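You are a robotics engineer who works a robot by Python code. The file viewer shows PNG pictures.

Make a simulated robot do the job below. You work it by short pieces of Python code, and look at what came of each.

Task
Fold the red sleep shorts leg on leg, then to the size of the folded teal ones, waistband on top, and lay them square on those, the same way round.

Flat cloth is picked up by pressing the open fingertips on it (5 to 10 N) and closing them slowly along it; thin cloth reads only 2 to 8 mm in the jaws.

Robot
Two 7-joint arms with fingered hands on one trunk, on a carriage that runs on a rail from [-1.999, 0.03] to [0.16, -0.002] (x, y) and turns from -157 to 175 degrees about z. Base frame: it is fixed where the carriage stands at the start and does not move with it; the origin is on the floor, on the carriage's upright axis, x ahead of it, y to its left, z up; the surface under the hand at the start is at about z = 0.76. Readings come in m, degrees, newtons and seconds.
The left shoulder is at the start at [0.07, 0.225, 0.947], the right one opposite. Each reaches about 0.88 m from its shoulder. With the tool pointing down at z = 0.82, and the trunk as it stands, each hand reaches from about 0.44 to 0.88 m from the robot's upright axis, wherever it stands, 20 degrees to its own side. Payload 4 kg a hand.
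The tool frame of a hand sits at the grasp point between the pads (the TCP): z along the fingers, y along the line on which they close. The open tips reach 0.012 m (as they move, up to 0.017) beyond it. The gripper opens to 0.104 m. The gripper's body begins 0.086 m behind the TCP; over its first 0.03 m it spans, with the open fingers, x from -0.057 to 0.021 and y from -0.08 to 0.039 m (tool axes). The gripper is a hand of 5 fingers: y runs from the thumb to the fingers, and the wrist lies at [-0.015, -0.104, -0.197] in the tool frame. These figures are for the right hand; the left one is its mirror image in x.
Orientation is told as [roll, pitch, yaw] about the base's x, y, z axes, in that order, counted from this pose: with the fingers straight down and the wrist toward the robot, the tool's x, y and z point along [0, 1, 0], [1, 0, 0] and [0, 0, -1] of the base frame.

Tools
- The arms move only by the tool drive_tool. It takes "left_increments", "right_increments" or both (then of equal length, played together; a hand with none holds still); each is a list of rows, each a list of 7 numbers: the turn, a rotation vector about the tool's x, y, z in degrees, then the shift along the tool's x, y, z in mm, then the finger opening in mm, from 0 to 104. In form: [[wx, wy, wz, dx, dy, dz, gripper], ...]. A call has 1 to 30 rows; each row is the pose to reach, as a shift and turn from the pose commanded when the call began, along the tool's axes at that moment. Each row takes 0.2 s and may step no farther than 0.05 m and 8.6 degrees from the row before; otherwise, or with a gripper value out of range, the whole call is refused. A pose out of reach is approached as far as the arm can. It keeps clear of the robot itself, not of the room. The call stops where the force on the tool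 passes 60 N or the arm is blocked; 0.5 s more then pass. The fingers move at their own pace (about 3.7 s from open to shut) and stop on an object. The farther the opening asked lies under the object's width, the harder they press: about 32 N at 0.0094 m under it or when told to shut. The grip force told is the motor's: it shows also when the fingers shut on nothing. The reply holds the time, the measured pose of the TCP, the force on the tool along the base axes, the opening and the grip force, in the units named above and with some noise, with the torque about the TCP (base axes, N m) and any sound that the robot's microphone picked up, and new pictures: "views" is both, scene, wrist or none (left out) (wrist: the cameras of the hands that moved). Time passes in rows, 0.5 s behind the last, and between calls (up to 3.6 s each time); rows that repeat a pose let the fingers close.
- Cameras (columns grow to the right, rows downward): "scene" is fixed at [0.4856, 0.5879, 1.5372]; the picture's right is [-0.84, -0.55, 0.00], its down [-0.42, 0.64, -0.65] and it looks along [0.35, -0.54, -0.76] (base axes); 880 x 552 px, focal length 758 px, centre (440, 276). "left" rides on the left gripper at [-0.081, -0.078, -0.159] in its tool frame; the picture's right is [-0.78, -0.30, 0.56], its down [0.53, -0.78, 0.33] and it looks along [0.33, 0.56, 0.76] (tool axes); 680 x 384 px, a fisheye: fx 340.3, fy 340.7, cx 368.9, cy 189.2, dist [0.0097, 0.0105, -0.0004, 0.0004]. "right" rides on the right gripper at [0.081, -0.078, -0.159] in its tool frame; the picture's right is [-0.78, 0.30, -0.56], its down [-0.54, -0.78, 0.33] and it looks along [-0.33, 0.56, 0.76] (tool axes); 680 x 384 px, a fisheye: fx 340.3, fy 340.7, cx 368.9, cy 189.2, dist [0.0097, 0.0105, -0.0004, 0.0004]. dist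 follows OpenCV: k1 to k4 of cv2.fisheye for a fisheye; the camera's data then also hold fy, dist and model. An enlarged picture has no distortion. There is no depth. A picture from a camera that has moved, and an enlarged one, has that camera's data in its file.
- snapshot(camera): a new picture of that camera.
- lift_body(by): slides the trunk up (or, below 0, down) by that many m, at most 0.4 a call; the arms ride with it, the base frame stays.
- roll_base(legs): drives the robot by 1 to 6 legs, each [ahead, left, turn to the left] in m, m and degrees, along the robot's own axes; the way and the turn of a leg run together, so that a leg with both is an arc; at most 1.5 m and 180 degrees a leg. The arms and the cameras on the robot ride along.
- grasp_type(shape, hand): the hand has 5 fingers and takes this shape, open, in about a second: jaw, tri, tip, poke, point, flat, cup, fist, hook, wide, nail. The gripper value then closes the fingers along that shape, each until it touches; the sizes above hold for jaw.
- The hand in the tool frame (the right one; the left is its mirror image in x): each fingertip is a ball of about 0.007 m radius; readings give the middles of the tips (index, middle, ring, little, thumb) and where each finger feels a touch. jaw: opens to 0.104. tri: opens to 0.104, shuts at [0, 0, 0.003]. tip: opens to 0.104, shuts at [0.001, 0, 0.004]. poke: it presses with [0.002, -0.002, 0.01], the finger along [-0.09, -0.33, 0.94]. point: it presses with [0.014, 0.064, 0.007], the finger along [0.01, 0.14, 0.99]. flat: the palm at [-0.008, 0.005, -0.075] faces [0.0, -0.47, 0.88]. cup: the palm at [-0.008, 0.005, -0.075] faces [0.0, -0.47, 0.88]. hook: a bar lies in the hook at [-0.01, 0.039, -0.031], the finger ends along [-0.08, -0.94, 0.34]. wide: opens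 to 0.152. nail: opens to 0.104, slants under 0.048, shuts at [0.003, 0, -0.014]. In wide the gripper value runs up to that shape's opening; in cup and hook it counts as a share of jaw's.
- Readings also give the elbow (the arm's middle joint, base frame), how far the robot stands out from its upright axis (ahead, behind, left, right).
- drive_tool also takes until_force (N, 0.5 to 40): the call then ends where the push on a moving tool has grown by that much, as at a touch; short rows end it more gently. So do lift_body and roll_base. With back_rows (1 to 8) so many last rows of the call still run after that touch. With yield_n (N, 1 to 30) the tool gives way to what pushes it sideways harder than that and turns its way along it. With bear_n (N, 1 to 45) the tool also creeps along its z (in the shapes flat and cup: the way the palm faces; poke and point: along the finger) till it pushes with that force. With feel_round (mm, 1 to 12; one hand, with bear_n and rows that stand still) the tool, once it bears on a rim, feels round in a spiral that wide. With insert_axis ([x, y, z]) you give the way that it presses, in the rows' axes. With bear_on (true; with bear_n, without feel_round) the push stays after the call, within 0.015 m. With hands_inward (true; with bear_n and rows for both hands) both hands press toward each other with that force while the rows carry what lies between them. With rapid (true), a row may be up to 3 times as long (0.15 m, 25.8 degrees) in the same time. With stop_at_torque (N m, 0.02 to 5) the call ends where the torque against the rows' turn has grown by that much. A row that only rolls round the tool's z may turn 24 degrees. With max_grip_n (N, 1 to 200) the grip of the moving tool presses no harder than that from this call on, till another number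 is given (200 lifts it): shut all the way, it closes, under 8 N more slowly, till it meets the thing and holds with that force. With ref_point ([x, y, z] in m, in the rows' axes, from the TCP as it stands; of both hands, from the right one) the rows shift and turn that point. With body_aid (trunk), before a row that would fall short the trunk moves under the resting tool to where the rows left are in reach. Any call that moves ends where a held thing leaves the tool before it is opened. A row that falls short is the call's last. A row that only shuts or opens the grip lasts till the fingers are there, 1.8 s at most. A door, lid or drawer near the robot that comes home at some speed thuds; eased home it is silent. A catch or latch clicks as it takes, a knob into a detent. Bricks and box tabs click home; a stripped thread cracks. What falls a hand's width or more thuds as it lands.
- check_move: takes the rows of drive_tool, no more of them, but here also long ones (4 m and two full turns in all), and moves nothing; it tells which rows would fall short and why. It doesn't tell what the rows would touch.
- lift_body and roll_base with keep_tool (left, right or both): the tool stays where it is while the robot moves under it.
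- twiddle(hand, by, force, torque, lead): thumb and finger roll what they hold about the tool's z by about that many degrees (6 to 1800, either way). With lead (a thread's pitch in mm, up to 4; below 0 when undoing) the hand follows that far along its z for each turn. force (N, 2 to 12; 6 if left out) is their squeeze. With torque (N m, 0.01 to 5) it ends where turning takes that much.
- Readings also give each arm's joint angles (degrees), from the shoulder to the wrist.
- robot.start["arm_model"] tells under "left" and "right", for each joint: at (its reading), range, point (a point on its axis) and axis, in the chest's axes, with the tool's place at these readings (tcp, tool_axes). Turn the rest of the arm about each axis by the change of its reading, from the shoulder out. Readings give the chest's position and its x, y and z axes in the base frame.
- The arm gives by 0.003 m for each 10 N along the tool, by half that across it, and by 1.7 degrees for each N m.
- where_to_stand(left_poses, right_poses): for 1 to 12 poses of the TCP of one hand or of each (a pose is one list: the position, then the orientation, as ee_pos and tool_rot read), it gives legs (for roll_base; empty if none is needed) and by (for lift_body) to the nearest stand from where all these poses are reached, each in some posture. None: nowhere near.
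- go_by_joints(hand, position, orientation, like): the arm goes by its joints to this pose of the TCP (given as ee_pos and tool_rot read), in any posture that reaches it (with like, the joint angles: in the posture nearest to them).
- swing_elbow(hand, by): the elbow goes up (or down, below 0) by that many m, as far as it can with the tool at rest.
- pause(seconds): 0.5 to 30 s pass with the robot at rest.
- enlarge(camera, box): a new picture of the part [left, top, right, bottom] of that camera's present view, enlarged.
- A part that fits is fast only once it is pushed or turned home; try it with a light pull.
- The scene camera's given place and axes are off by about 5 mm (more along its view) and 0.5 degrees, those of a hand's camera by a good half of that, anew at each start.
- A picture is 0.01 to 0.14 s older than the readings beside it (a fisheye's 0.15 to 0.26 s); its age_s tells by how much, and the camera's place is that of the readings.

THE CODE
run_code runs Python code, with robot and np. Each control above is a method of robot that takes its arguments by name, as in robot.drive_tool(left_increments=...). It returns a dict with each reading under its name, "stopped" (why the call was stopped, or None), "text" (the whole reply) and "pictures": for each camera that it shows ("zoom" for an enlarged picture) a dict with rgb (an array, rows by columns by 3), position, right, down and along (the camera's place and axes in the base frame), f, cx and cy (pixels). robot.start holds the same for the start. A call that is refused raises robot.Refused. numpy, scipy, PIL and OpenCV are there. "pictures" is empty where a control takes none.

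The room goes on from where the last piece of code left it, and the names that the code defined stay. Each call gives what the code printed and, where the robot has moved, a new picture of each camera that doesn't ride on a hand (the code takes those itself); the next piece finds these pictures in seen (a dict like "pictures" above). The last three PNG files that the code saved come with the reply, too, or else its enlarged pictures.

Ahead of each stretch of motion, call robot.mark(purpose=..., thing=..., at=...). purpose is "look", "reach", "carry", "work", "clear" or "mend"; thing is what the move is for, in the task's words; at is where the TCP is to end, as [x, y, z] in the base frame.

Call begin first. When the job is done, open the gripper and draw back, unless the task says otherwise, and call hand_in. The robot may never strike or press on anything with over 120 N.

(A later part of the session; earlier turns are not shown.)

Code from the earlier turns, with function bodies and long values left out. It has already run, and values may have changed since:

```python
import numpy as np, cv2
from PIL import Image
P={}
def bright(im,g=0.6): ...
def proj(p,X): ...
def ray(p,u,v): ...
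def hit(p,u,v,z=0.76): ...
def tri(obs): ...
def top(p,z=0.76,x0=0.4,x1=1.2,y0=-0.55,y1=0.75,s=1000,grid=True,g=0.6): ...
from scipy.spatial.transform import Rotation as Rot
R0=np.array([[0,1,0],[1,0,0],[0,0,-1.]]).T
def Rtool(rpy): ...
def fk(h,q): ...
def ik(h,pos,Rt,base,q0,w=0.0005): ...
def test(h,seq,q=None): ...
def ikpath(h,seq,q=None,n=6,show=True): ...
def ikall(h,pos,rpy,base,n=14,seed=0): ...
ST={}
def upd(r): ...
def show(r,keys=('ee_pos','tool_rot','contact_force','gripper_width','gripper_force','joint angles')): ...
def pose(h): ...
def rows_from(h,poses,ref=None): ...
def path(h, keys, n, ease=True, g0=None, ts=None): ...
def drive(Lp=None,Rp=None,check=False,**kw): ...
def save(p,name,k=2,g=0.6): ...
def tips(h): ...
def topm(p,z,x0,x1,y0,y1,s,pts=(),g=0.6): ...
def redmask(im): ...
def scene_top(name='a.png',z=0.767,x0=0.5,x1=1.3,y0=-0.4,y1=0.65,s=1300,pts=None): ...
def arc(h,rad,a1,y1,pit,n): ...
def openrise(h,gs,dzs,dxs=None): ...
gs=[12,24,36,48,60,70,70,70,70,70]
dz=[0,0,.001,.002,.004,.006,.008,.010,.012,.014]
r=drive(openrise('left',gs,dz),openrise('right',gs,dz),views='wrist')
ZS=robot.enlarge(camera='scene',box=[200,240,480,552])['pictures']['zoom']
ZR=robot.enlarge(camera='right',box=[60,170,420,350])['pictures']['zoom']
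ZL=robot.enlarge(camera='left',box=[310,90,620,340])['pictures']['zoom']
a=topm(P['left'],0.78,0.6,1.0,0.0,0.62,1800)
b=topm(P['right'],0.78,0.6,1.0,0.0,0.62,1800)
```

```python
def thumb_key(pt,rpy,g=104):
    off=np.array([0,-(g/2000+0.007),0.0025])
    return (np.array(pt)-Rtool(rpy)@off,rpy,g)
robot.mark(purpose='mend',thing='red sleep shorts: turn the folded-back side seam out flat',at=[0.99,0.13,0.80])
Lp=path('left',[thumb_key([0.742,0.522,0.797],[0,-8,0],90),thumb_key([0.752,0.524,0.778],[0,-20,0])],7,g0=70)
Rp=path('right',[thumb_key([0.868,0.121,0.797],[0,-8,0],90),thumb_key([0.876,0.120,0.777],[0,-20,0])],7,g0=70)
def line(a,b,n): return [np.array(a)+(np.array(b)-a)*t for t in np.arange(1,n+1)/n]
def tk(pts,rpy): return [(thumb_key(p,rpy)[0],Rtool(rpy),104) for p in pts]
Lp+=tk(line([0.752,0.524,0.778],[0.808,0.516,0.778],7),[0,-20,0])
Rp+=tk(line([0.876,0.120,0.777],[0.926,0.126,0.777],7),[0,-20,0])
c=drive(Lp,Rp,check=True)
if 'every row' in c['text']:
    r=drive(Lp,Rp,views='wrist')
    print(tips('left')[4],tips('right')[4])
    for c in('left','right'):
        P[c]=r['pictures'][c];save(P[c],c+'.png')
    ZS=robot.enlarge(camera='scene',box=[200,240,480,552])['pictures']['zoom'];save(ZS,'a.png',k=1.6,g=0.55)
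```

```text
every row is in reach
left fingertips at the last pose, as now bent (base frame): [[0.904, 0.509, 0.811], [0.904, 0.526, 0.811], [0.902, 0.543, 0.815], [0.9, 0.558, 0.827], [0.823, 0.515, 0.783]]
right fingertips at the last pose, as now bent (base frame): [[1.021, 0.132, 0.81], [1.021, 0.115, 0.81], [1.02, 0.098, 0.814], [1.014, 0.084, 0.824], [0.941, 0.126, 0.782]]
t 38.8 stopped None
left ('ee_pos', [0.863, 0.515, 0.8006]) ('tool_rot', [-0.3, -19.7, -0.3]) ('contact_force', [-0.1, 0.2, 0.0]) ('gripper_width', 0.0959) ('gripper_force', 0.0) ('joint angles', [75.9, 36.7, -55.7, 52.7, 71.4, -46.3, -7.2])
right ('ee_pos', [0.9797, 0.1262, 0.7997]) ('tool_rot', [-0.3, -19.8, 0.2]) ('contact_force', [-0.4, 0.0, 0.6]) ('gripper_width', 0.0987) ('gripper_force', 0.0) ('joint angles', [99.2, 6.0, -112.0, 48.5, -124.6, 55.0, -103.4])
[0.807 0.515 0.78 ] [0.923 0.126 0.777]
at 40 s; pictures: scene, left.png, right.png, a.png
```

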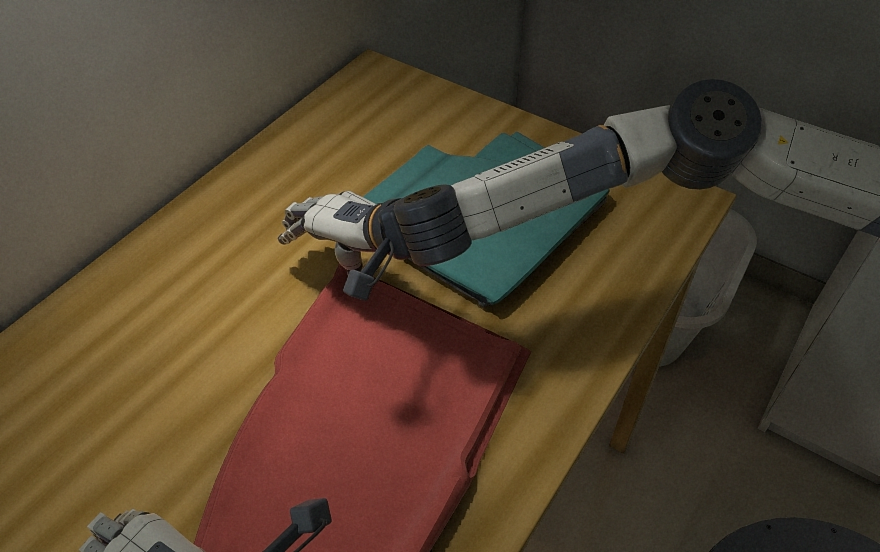

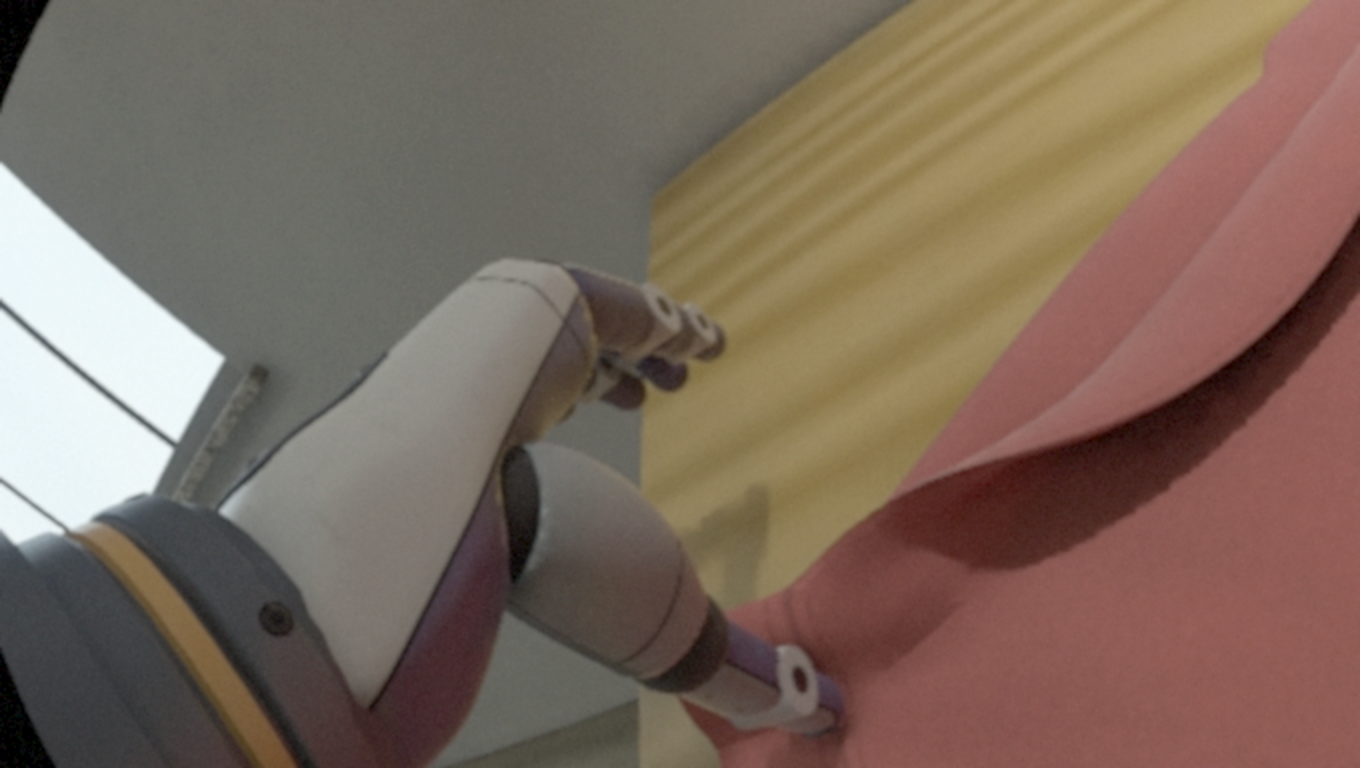

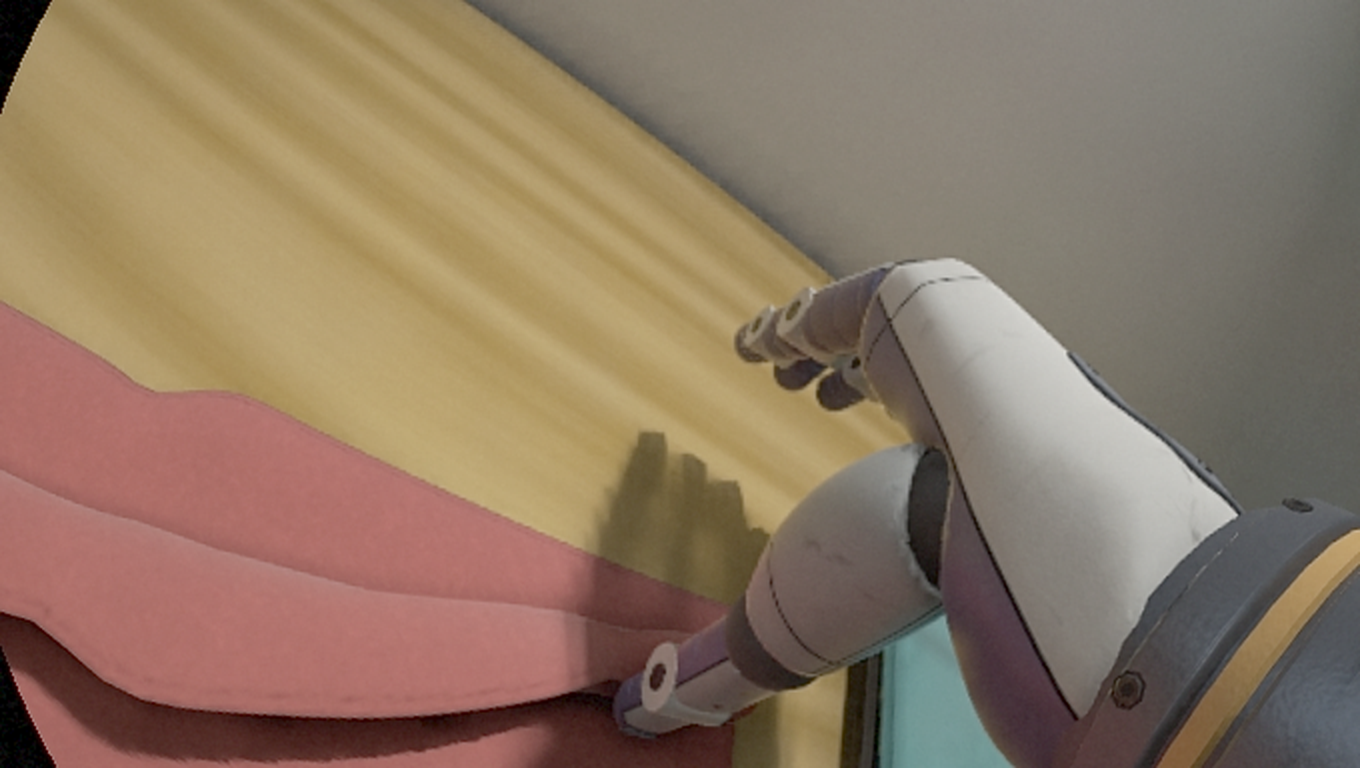

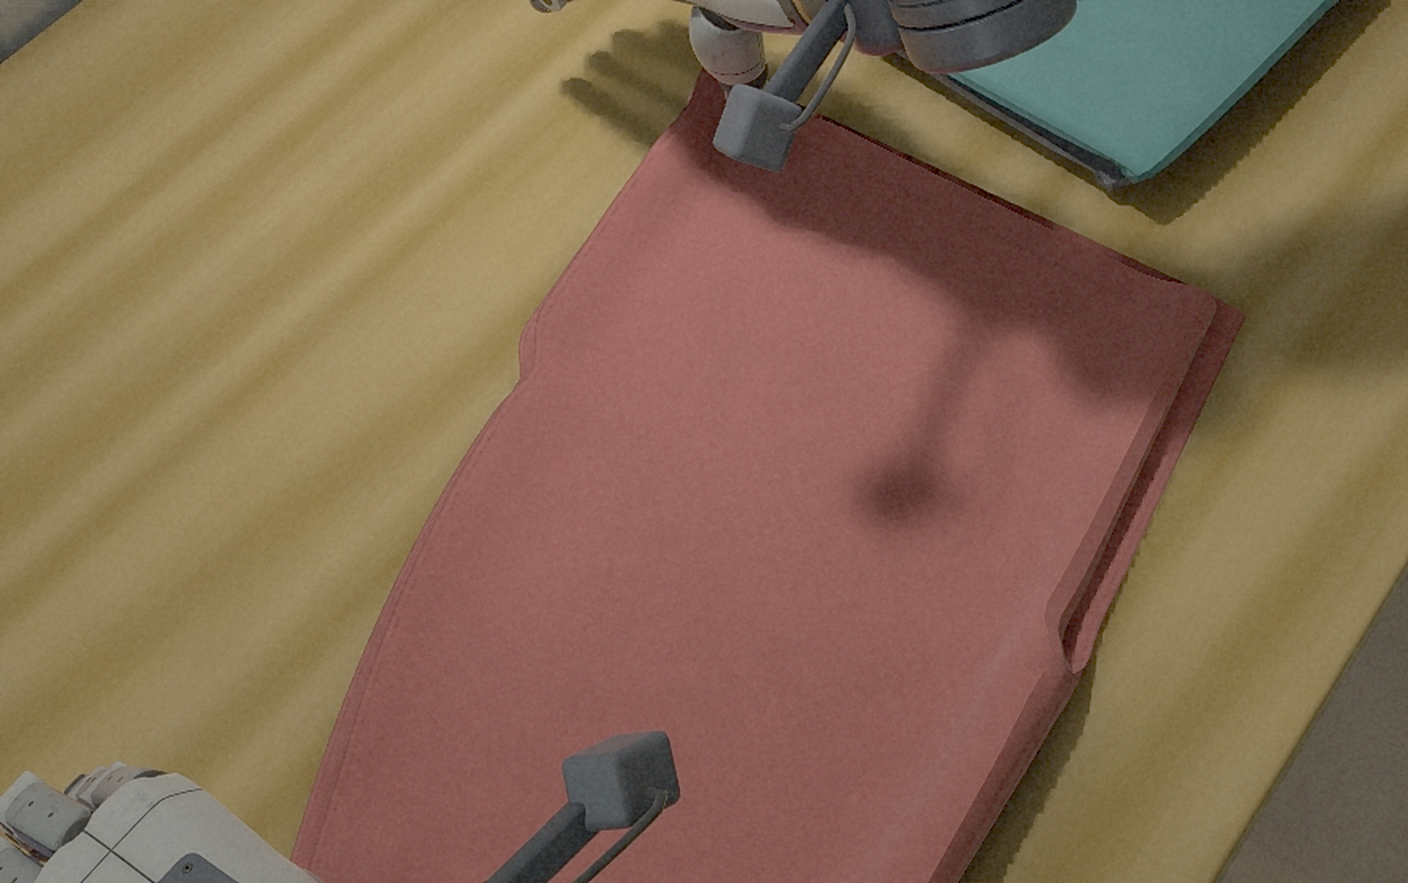

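```python
for c in('left','right'):
    P[c]=robot.snapshot(camera=c)['pictures'][c];save(P[c],c+'.png')
scene_top(x0=0.5,x1=1.1,y0=-0.35,y1=0.6,s=1600);
```

```text
at 43 s; pictures: left.png, right.png, a.png
```

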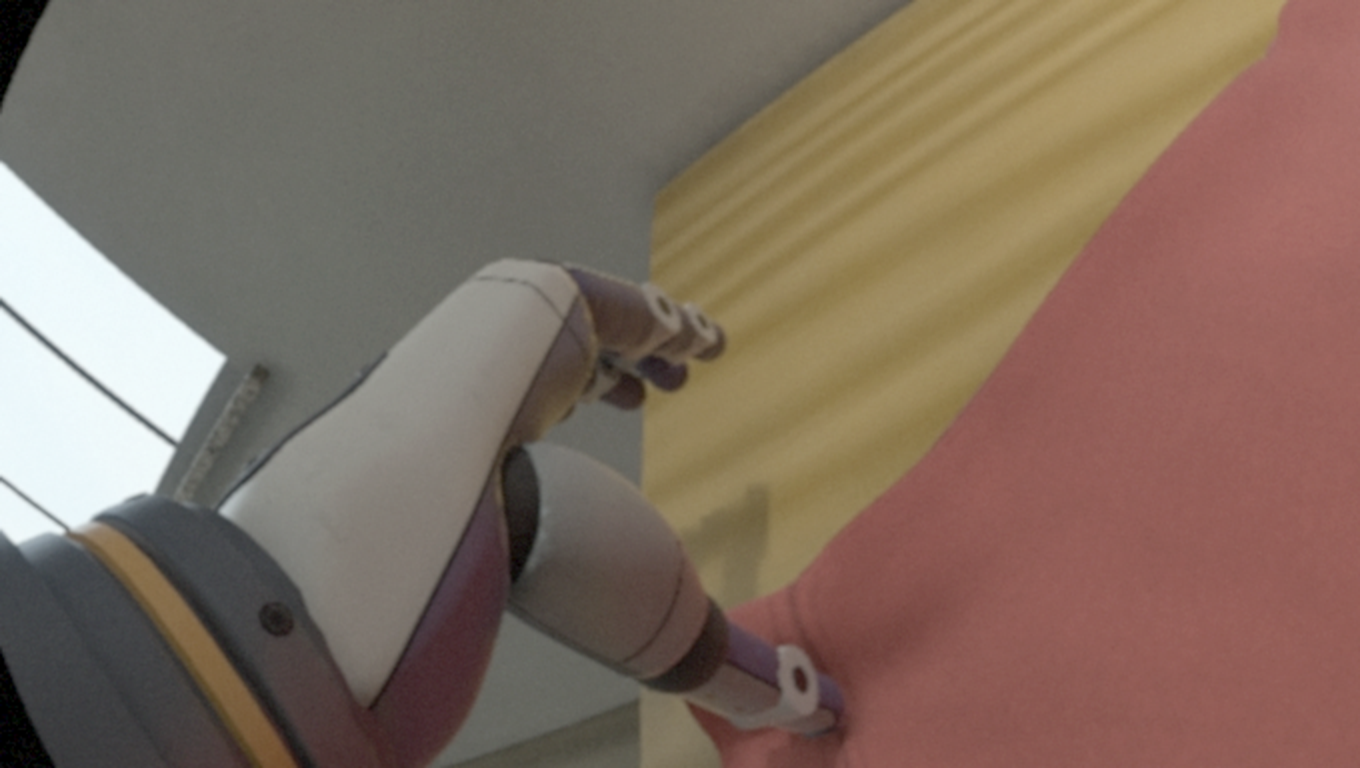

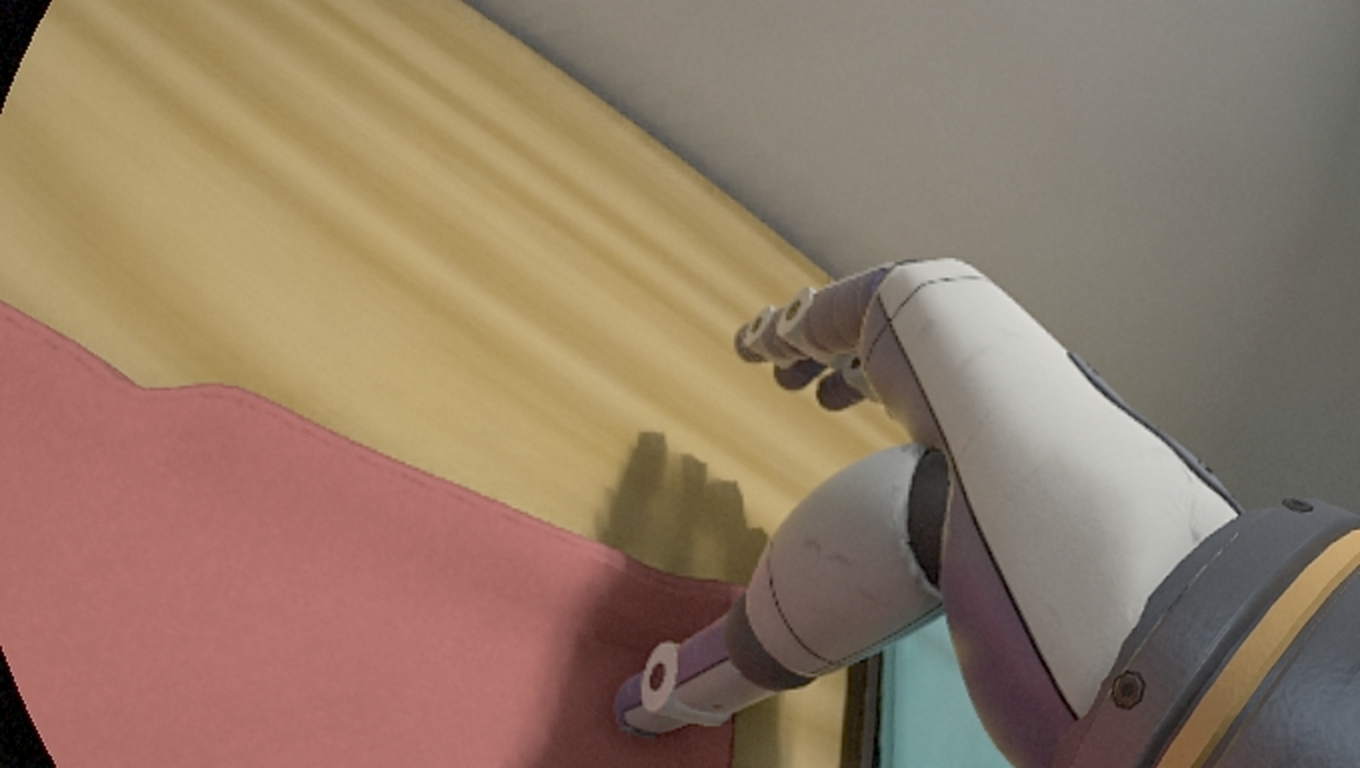

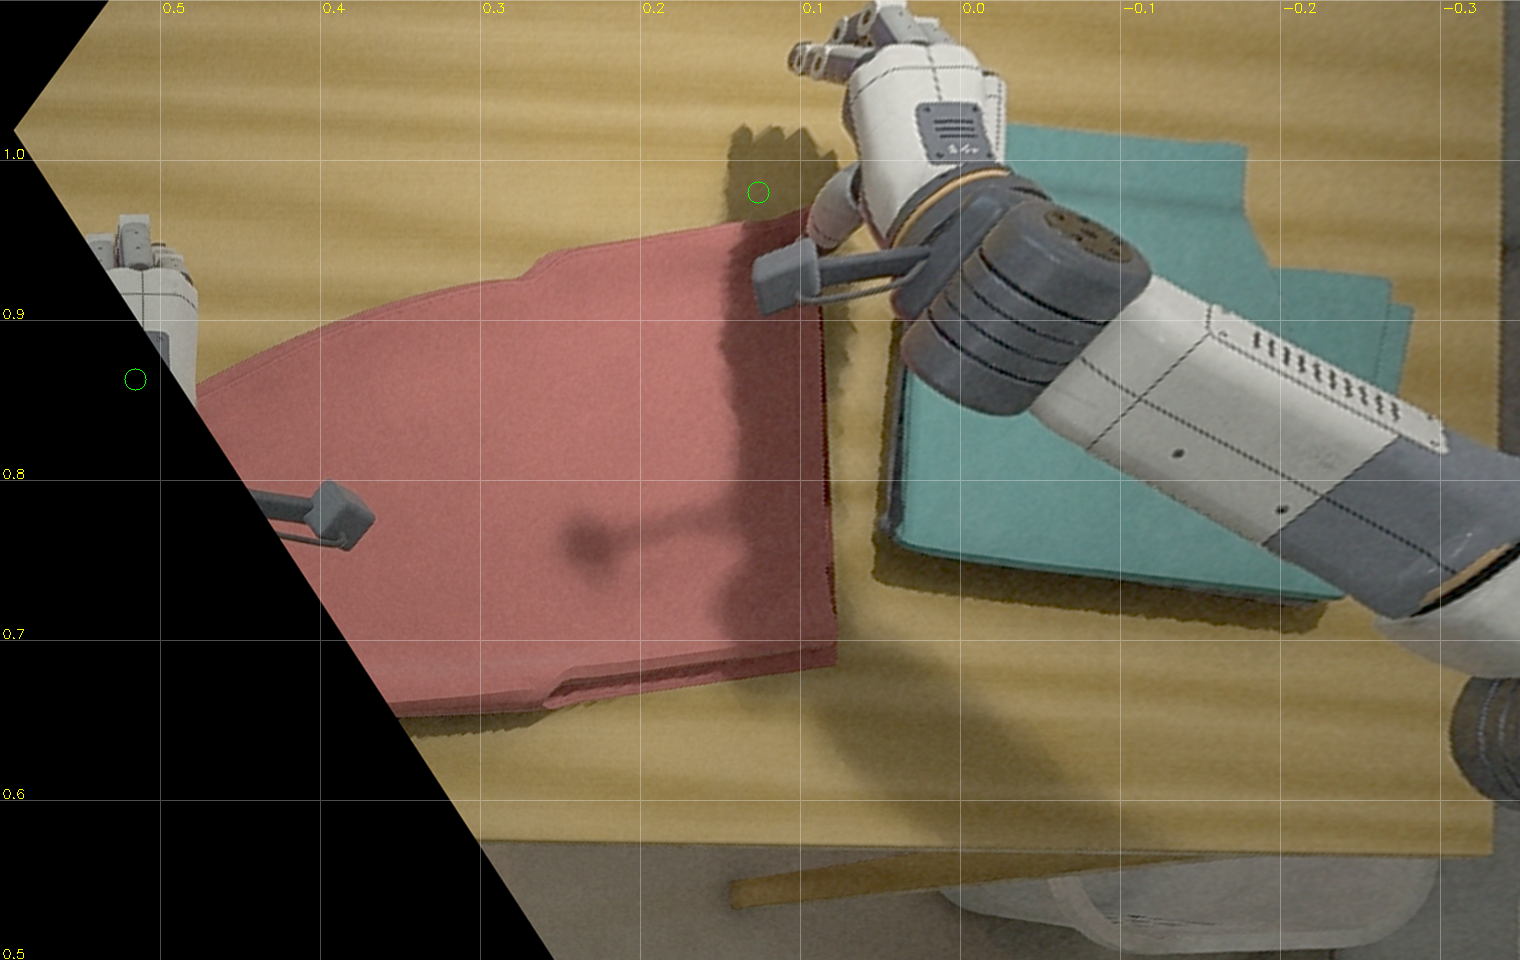

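```python
def Rgen(yaw,pitch=0,lean=0):
    # lean: about the closing line, + tips the wrist to the hand's left
    return (Rot.from_euler('z',yaw,degrees=True)*Rot.from_euler('y',pitch,degrees=True)*Rot.from_euler('x',-lean,degrees=True)).as_matrix()@R0
def rpy_of(Rt): return Rot.from_matrix(Rt@R0.T).as_euler('xyz',degrees=True)
def camc(h,p,Rt): return np.array(p)+Rt@np.array([0.086 if h=='right' else -0.086,-0.086,-0.17])
pl=[0.683,0.30,0.778];pr=[0.903,0.30,0.778]
for ll,lr in((10,0),(8,-4),(6,-6)):
    Rl=Rgen(90,0,ll);Rr=Rgen(90,0,lr)
    print('lean',ll,lr,'cam dist',np.linalg.norm(camc('left',pl,Rl)-camc('right',pr,Rr)))
    for hd in (40,44,48):
        for cz in (0.947,):
            b=(0.157,hd,cz)
            ql,e1,r1,p1=ik('left',pl,Rl,b,np.array([98,-15,-100,60,72,-98,120.]))
            qr,e2,r2,p2=ik('right',pr,Rr,b,np.array([90,42,-85,55,100,-58,-38.]))
            print(hd,cz,'L',np.round(ql),'%.3f %.1f'%(e1,r1),p1[3],'R',np.round(qr),'%.3f %.1f'%(e2,r2),p2[3])
print(robot.where_to_stand(left_poses=[[*pl,*rpy_of(Rgen(90,0,8))]],right_poses=[[*pr,*rpy_of(Rgen(90,0,-4))]])['text'])
```

```text
lean 10 0 cam dist 0.07978847688728812
40 0.947 L [ 104.  -11. -105.   68.   75.  -95.  130.] 0.000 0.0 [0.365 0.362 1.022] R [ 88.  23. -70.  29.  99. -72. -49.] 0.000 0.0 [ 0.675 -0.011  0.941]
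44 0.947 L [ 102.  -16. -102.   63.   71.  -95.  127.] 0.000 0.0 [0.356 0.35  1.008] R [ 86.  33. -71.  39. 100. -71. -44.] 0.000 0.0 [ 0.694 -0.03   0.935]
48 0.947 L [ 99. -21. -99.  58.  67. -96. 123.] 0.000 0.0 [0.347 0.336 0.994] R [ 85.  41. -72.  47. 101. -70. -41.] 0.000 0.0 [ 0.706 -0.041  0.932]
lean 8 -4 cam dist 0.08469661807580404
40 0.947 L [ 104.  -12. -105.   66.   76.  -96.  128.] 0.000 0.0 [0.368 0.356 1.022] R [ 90.  16. -66.  11.  99. -77. -57.] 0.000 0.1 [0.658 0.029 0.956]
44 0.947 L [ 102.  -17. -102.   61.   72.  -96.  124.] 0.000 0.0 [0.359 0.344 1.007] R [ 87.  29. -69.  31. 102. -74. -47.] 0.000 0.0 [ 0.688 -0.01   0.938]
48 0.947 L [ 99. -23. -99.  55.  68. -97. 120.] 0.000 0.0 [0.35  0.328 0.993] R [ 86.  39. -70.  40. 103. -73. -43.] 0.000 0.0 [ 0.703 -0.026  0.933]
lean 6 -6 cam dist 0.08448191150765916
40 0.947 L [ 104.  -13. -105.   63.   77.  -97.  126.] 0.000 0.0 [0.371 0.35  1.021] R [ 91.  14. -65.   8.  99. -77. -58.] 0.001 1.3 [0.654 0.036 0.959]
44 0.947 L [ 101.  -18. -102.   58.   73.  -97.  122.] 0.000 0.0 [0.362 0.337 1.006] R [ 88.  27. -68.  25. 102. -77. -50.] 0.000 0.0 [0.683 0.004 0.942]
48 0.947 L [  94.  -23.  -90.   53.   58. -102.  116.] 0.000 0.5 [0.353 0.328 0.968] R [ 86.  37. -69.  36. 103. -75. -45.] 0.000 0.0 [ 0.701 -0.017  0.934]
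legs: None
by: None
at 45 s; pictures: scene
```

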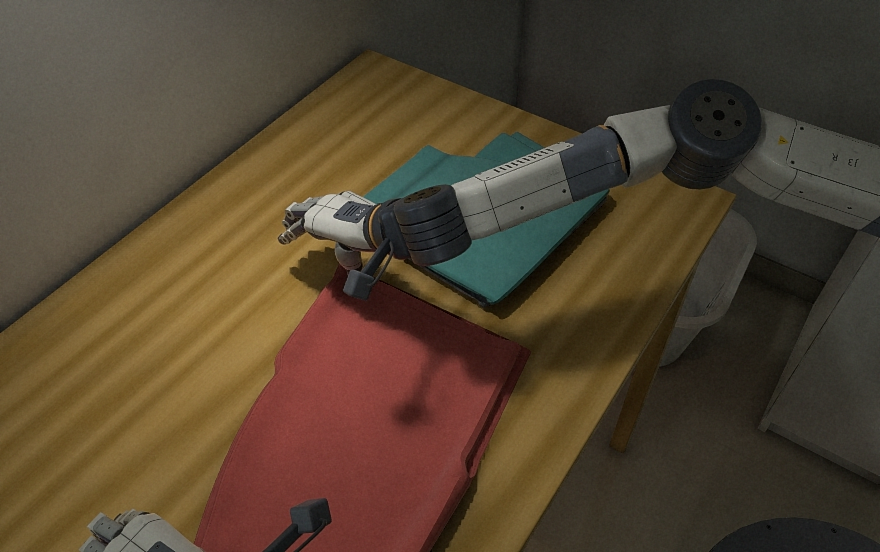

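```python
def wts(Lq=None,Rq=None):
    a={}
    if Lq is not None:a['left_poses']=[[*map(float,p),*map(float,rpy_of(Rt))] for p,Rt in Lq]
    if Rq is not None:a['right_poses']=[[*map(float,p),*map(float,rpy_of(Rt))] for p,Rt in Rq]
    return robot.where_to_stand(**a)['text'].replace('\n',' ')
print('L only',wts(Lq=[(pl,Rgen(90,0,8))]))
print('R only',wts(Rq=[(pr,Rgen(90,0,-4))]))
print('R only 0',wts(Rq=[(pr,Rgen(90,0,0))]))
for yl,ll,yr,lr in ((90,10,90,0),(90,14,90,0),(90,14,90,4),(85,10,85,0),(80,10,80,0),(70,8,70,0),(90,20,90,8)):
    print(yl,ll,yr,lr,wts([(pl,Rgen(yl,0,ll))],[(pr,Rgen(yr,0,lr))]))
```

```text
L only legs: [] by: 0.0
R only legs: [[0.0, 0.0, 60.0]] by: 0.0
R only 0 legs: [[0.0, 0.0, 60.0]] by: 0.0
90 10 90 0 legs: None by: None
90 14 90 0 legs: None by: None
90 14 90 4 legs: [[0.0, 0.0, 30.0]] by: 0.1
85 10 85 0 legs: None by: None
80 10 80 0 legs: [[0.0, 0.0, 30.0]] by: 0.1
70 8 70 0 legs: [[0.0, 0.0, 30.0]] by: 0.1
90 20 90 8 legs: [[0.0, 0.0, 30.0]] by: 0.1
at 48 s; pictures: scene
```

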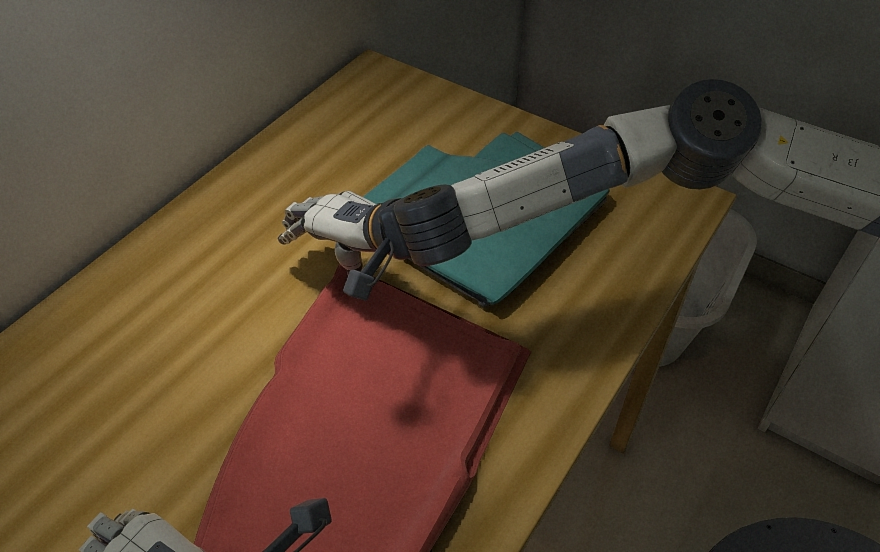

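```python
robot.mark(purpose='reach',thing='red sleep shorts, both ends of the cross fold',at=[0.897,0.30,0.78])
Lp=path('left',[([0.858,0.514,0.83],[0,-19,0],104),([0.74,0.49,0.90],[0,-6,25],90),([0.62,0.45,0.92],[0,0,50],80)],12,g0=104)
Rp=path('right',[([0.977,0.126,0.83],[0,-19,0],104),([0.94,0.14,0.90],[0,-12,8],90),([0.91,0.16,0.93],[0,-8,15],80)],12,g0=104)
c=drive(Lp,Rp,check=True)
ikpath('left',[([.62,.45,.92],[0,0,50],(0.157,14.6,0.947)),([.62,.45,.92],[0,0,50],(0.157,45,0.947))],q=np.array(ST['left_joint angles']))
qa=ikpath('right',[([.91,.16,.93],[0,-8,15],(0.157,14.6,0.947)),([.91,.16,.93],[0,-8,15],(0.157,45,0.947))],q=np.array(ST['right_joint angles']))
qb,e,er,_=ik('right',[0.897,0.30,0.90],Rgen(90,0,0),(0.157,45,0.947),np.array([90,42,-85,55,100,-58,-38.]));print(qb,e,er)
Rb=Rot.from_euler('z',45,degrees=True).as_matrix()
for t in np.linspace(0,1,9):
    a,b,pts=fk('right',qa+(qb-qa)*t);print(Rb@a+[0.157,0,0.947])
```

```text
every row is in reach
left fingertips at the last pose, as now bent (base frame): [[0.662, 0.491, 0.916], [0.649, 0.502, 0.915], [0.636, 0.514, 0.918], [0.623, 0.521, 0.937], [0.581, 0.404, 0.917]]
right fingertips at the last pose, as now bent (base frame): [[0.966, 0.181, 0.935], [0.97, 0.164, 0.934], [0.975, 0.148, 0.938], [0.973, 0.132, 0.956], [0.854, 0.145, 0.92]]
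l [0.62, 0.45, 0.92] [0, 0, 50] (0.157, 14.6, 0.947) q [ 121.   56. -100.  105.   74.  -95.   79.] err 0.000 0.0 elb [0.273 0.542 1.05 ] wr [0.541 0.38  1.117]
l [0.62, 0.45, 0.92] [0, 0, 50] (0.157, 45, 0.947) q [114.  11. -97.  74.  79. -81.  69.] err 0.000 0.0 elb [0.233 0.459 1.084] wr [0.541 0.38  1.117]
r [0.91, 0.16, 0.93] [0, -8, 15] (0.157, 14.6, 0.947) q [ 109.    7.  -97.   49. -104.   66. -134.] err 0.000 0.0 elb [ 0.599 -0.142  1.055] wr [0.787 0.112 1.111]
r [0.91, 0.16, 0.93] [0, -8, 15] (0.157, 45, 0.947) q [ 116.   58.  -99.   88. -115.   80. -121.] err 0.000 0.0 elb [ 0.688 -0.182  1.03 ] wr [0.787 0.112 1.111]
[ 99.642  31.034 -74.715  33.337 102.27  -80.316 -41.697] 1.692847063852476e-06 0.003258533159990779
[0.91 0.16 0.93]
[0.85  0.278 0.966]
[0.821 0.353 1.073]
[0.862 0.363 1.192]
[0.961 0.323 1.245]
[1.059 0.274 1.195]
[1.089 0.253 1.07 ]
[1.024 0.271 0.948]
[0.897 0.3   0.9  ]
at 48 s; pictures: scene
```

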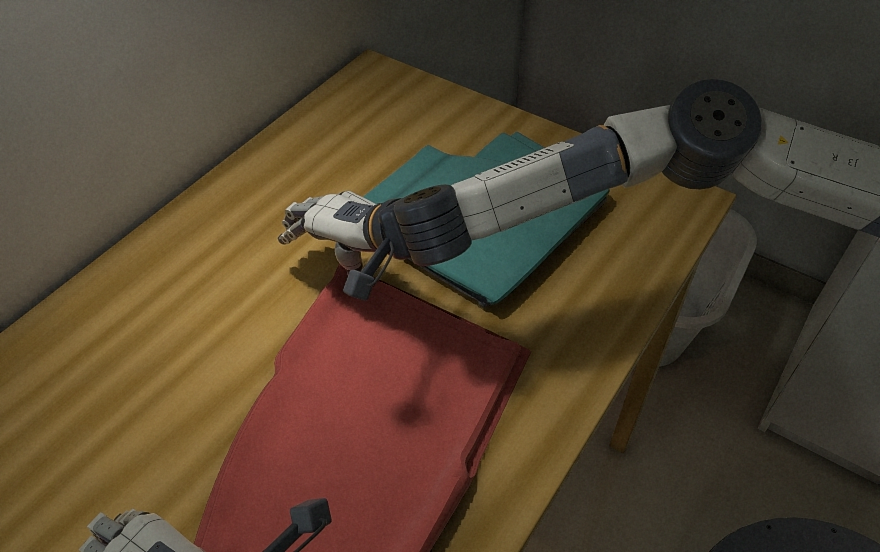

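```python
r=drive(Lp,Rp,views='wrist')
P['left']=r['pictures']['left'];P['right']=r['pictures']['right']
a=topm(P['left'],0.772,0.55,1.05,0.0,0.62,1500)
b=topm(P['right'],0.772,0.55,1.05,0.0,0.62,1500)
Image.fromarray(np.vstack([a,b])).save('c.png')
scene_top(z=0.772,x0=0.5,x1=1.1,y0=-0.35,y1=0.6,s=1600);
r=upd(robot.roll_base(legs=[[0,0,30.5]],keep_tool='both'));print(r['text'])
```

```text
t 52.7 stopped None
left ('ee_pos', [0.6194, 0.4507, 0.9185]) ('tool_rot', [0.0, -0.3, 50.2]) ('contact_force', [0.0, 0.3, -0.1]) ('gripper_width', 0.0839) ('gripper_force', 13.1) ('joint angles', [94.9, 54.3, -66.2, 104.8, 60.6, -109.7, 72.9])
right ('ee_pos', [0.9106, 0.16, 0.9296]) ('tool_rot', [0.2, -7.9, 14.7]) ('contact_force', [-0.2, 0.2, 0.6]) ('gripper_width', 0.0772) ('gripper_force', 0.0) ('joint angles', [109.9, 6.9, -99.1, 48.8, -101.9, 64.9, -133.3])
clock: 57.9
left_ee_pos: [0.6168, 0.4518, 0.9183]
left_tool_rot: [-0.1, 0.0, 50.5]
left_contact_force: [-0.1, 0.0, 0.1]
left_torque: [-0.02, 0.0, 0.0]
left_gripper_width: 0.0792
left_gripper_force: 0.1
left_shape: jaw
left_fingertips: [[-0.0054, 0.0473, 0.0044], [0.0104, 0.0474, 0.0041], [0.0283, 0.0483, 0.0007], [0.0431, 0.049, -0.0153], [0.0, -0.0479, 0.0022]]
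left_joint angles: [97.3, 9.3, -70.7, 74.4, 56.7, -96.7, 62.7]
left_elbow: [0.254, 0.469, 0.997]
right_ee_pos: [0.9099, 0.1644, 0.93]
right_tool_rot: [0.0, -8.2, 15.3]
right_contact_force: [0.5, 0.1, 0.1]
right_torque: [0.0, 0.06, -0.01]
right_gripper_width: 0.0788
right_gripper_force: 0.0
right_shape: jaw
right_fingertips: [[0.0054, 0.0468, 0.0038], [-0.0108, 0.0464, 0.0041], [-0.0271, 0.0479, -0.0003], [-0.0429, 0.0493, -0.0147], [0.0002, -0.0473, 0.0033]]
right_joint angles: [122.6, 57.6, -108.5, 87.8, -112.2, 76.4, -119.7]
right_elbow: [0.684, -0.182, 1.049]
trunk travel left (down, up): [-0.442, 0.498]
robot x, y, heading: [0.1581, -0.0052, 45.7]
stands out: [0.72, 1.73, 1.81, 0.57]
chest position: [0.1573, -0.0027, 0.9473]
chest axes: [[0.6997, 0.7144, 0.0], [-0.7144, 0.6997, 0.0], [0.0, 0.0, 1.0]]
at 58 s; pictures: scene, c.png, a.png
```

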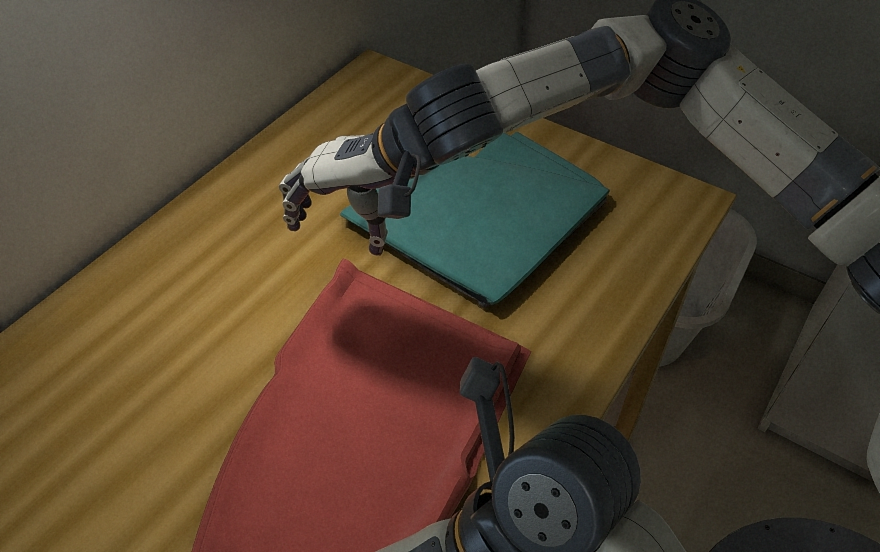

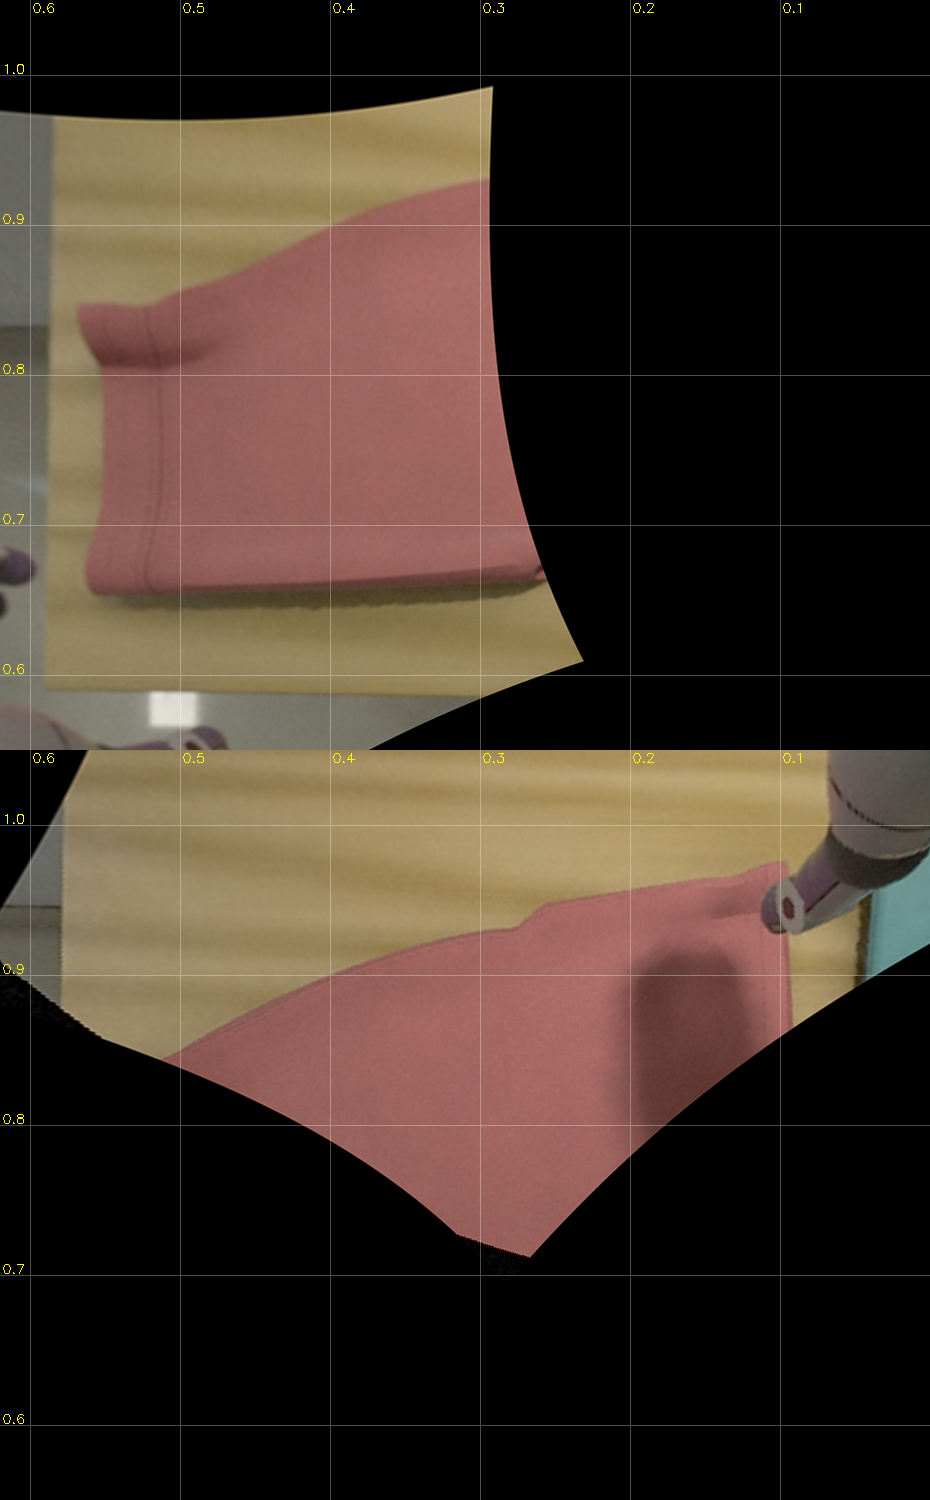

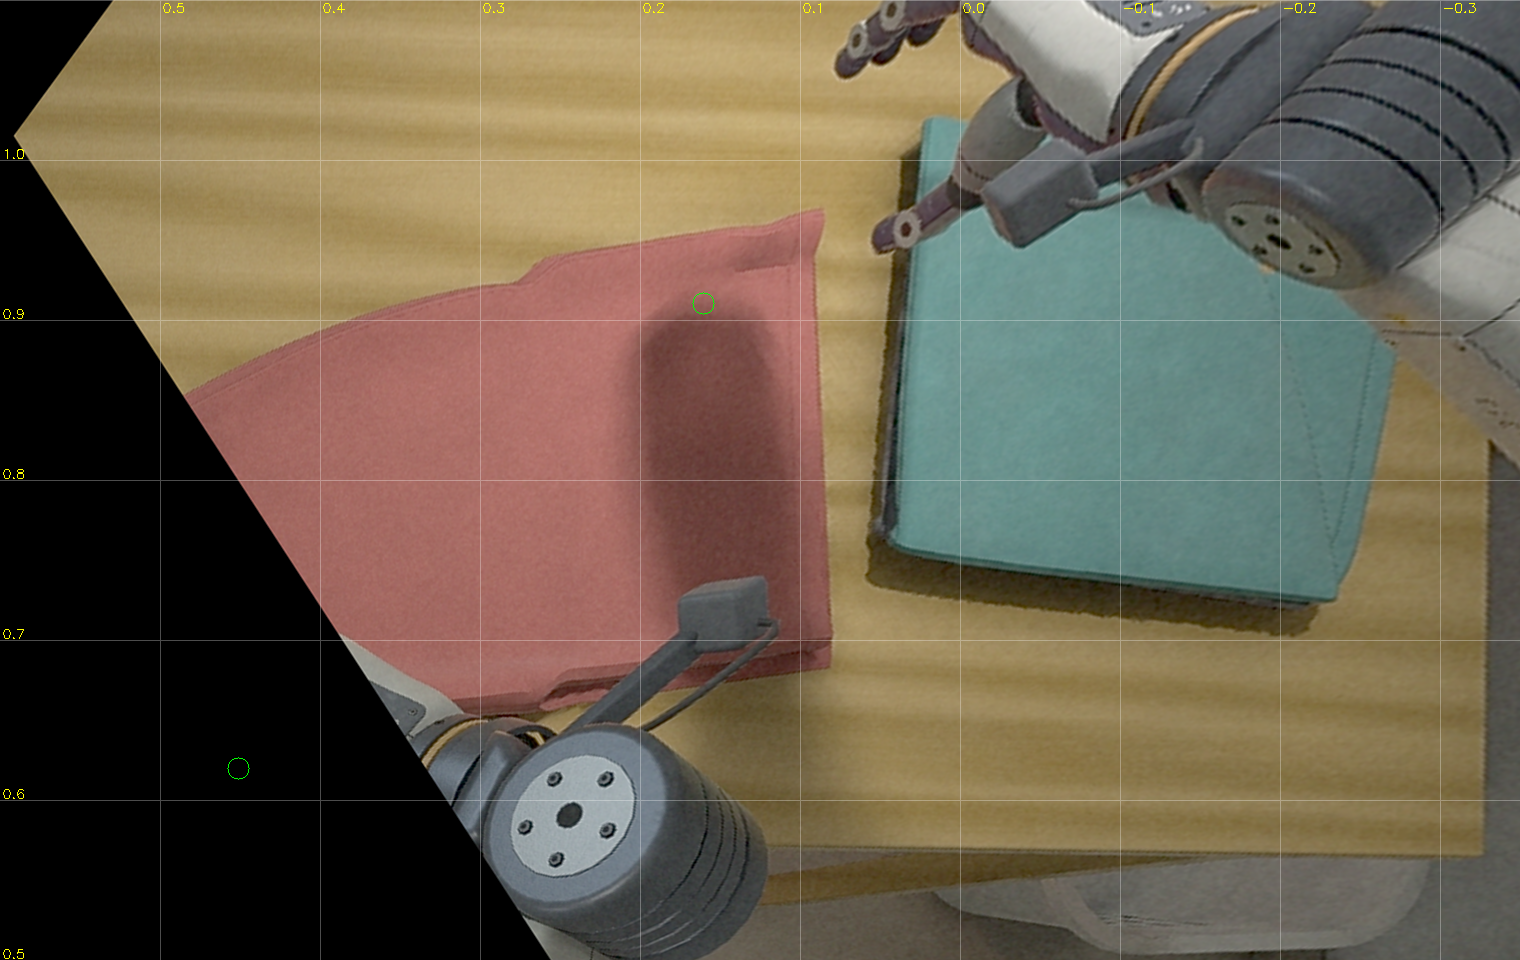

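```python
Rp=path('right',[([0.897,0.28,0.88],[0,0,75],80),([0.897,0.30,0.82],[0,0,90],80)],14)
c=drive(None,Rp,check=True)
Lp=path('left',[([0.67,0.33,0.88],[-7,0,80],80),([0.683,0.30,0.82],[-10,0,90],80)],14)
c=drive(Lp,None,check=True)
print(rpy_of(Rgen(90,0,10)))
for q3 in (-30,-60,-90,-120,-145):
    q,e,er,pts=ik('right',[0.897,0.30,0.78],Rgen(90,0,0),(0.157,45.6,0.947),np.array([100,42,q3,55,-90,40,-165.]),w=0.004);print(np.round(q),e,er)
```

```text
right hand would fall short: row 7, 8, 9, 10, 11, 12, 13, 14 (row 7: joint 7 at its end (1 is at the shoulder); short by 0.005 m and 2.0 degrees; another posture of the arm reaches the last pose; with body_aid the robot looks for a place from which the rows are in reach)
right fingertips at the last pose, as now bent (base frame): [[0.891, 0.347, 0.816], [0.908, 0.347, 0.816], [0.924, 0.348, 0.82], [0.94, 0.349, 0.835], [0.897, 0.252, 0.817]]
every row is in reach
left fingertips at the last pose, as now bent (base frame): [[0.69, 0.347, 0.817], [0.673, 0.347, 0.814], [0.656, 0.348, 0.814], [0.638, 0.349, 0.827], [0.683, 0.252, 0.817]]
[-10.   0.  90.]
[ 112.   46. -124.   78.  -90.   32. -172.] 0.008748579299538034 24.7236349934034
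[ 112.   46. -124.   78.  -90.   32. -172.] 0.008745295433861294 24.72348178610222
[ 112.   46. -125.   78.  -90.   32. -172.] 0.008742059467521565 24.723492606994924
[ 112.   45. -125.   78.  -90.   32. -172.] 0.008738802848866443 24.723655585240547
[ 112.   45. -125.   78.  -90.   32. -172.] 0.008736131342915688 24.723918539857785
at 58 s; pictures: scene
```

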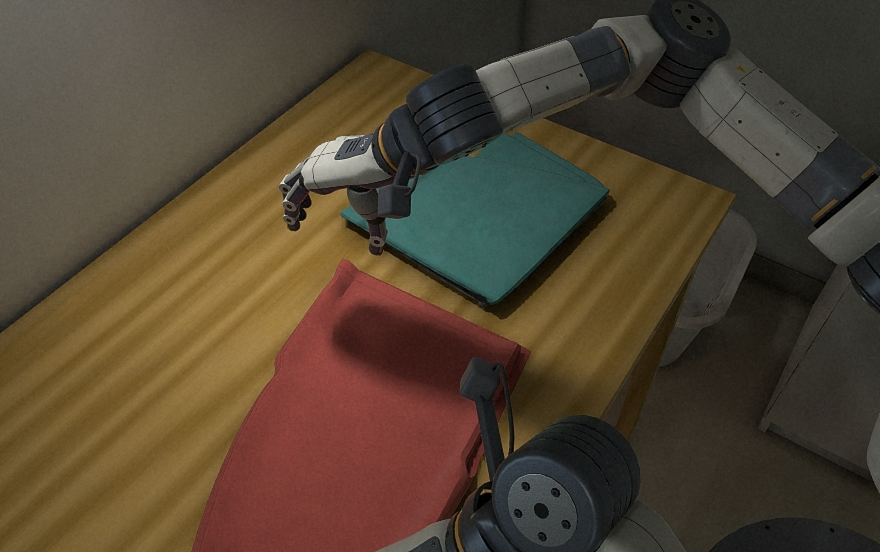

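```python
def simpair(keys,ql,qr,sep=0.214,n=5,ll=10,lr=0):
    prev=None
    for k in keys:
        cur=np.array(k,float)
        for c in ([cur] if prev is None else [prev+(cur-prev)*t for t in np.linspace(0,1,n+1)[1:]]):
            x,y,z,yaw,pit,hd,cz=c
            u=np.array([-np.sin(np.radians(yaw)),np.cos(np.radians(yaw)),0])
            ql,e1,r1,p1=ik('left',np.array([x,y,z])+u*sep/2,Rgen(yaw,pit,ll),(0.157,hd,cz),ql,w=0.002)
            qr,e2,r2,p2=ik('right',np.array([x,y,z])-u*sep/2,Rgen(yaw,pit,lr),(0.157,hd,cz),qr,w=0.002)
        prev=cur
        print(k,'\n   L',np.round(ql),'%.3f %.1f'%(e1,r1),p1[3],'R',np.round(qr),'%.3f %.1f'%(e2,r2),p2[3])
simpair([(0.79,0.30,0.78,90,0,45.6,0.947),(0.79,0.30,1.10,90,0,45.6,1.25),(0.79,-0.30,1.10,39,0,-5.5,1.25),(0.88,-0.2,1.10,15,-10,-5.5,1.25),(0.97,-0.11,1.08,-7,-15,-5.5,1.25),(0.87,-0.10,0.93,-7,-25,-5.5,1.25),(0.77,-0.09,0.825,-7,-35,-5.5,1.25),(0.77,-0.09,0.825,-7,-35,-5.5,1.1)],np.array([102,-16,-102,63,71,-95,127.]),np.array([86,33,-71,39,100,-71,-44.]))
```

```text
(0.79, 0.3, 0.78, 90, 0, 45.6, 0.947) 
   L [ 102.  -18. -101.   61.   71.  -95.  125.] 0.000 0.0 [0.352 0.343 1.007] R [ 85.  37. -71.  45.  99. -70. -41.] 0.000 0.0 [ 0.7   -0.041  0.931]
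(0.79, 0.3, 1.1, 90, 0, 45.6, 1.25) 
   L [ 103.  -18. -101.   61.   72.  -96.  124.] 0.000 0.0 [0.35  0.342 1.32 ] R [ 87.  37. -69.  45.  98. -72. -40.] 0.000 0.0 [ 0.7   -0.038  1.24 ]
(0.79, -0.3, 1.1, 39, 0, -5.5, 1.25) 
   L [ 106.  -18. -104.   61.   76.  -93.  125.] 0.000 0.0 [0.542 0.066 1.332] R [ 86.  36. -68.  44.  97. -72. -40.] 0.000 0.0 [ 0.471 -0.444  1.239]
(0.88, -0.2, 1.1, 15, -10, -5.5, 1.25) 
   L [ 101.    7. -103.   74.   56.  -73.   99.] 0.000 0.0 [0.583 0.208 1.312] R [ 84.  35. -72.  61.  75. -53.   5.] 0.000 0.0 [ 0.474 -0.438  1.225]
(0.97, -0.11, 1.08, -7, -15, -5.5, 1.25) 
   L [ 90.  16. -92.  52.  62. -42.  50.] 0.000 0.0 [0.586 0.259 1.248] R [ 83.  20. -77.  57.  44. -56.  47.] 0.000 0.0 [ 0.52  -0.357  1.217]
(0.87, -0.1, 0.93, -7, -25, -5.5, 1.25) 
   L [ 65.  29. -85.  82.   8. -45.  86.] 0.000 0.0 [0.54  0.338 1.122] R [ 61.  32. -79.  86.   6. -56.  78.] 0.000 0.0 [ 0.45  -0.42   1.108]
(0.77, -0.09, 0.825, -7, -35, -5.5, 1.25) 
   L [ 40.  32. -79.  90. -33. -48. 105.] 0.000 0.0 [0.457 0.36  1.023] R [ 39.  35. -79.  94. -31. -59.  98.] 0.000 0.0 [ 0.372 -0.428  1.028]
(0.77, -0.09, 0.825, -7, -35, -5.5, 1.1) 
   L [ 50.  38. -74. 110. -11. -60.  86.] 0.000 0.0 [0.484 0.39  0.925] R [ 48.  41. -71. 114. -12. -70.  80.] 0.000 0.0 [ 0.388 -0.458  0.924]
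at 58 s; pictures: none, as the robot has not moved
```

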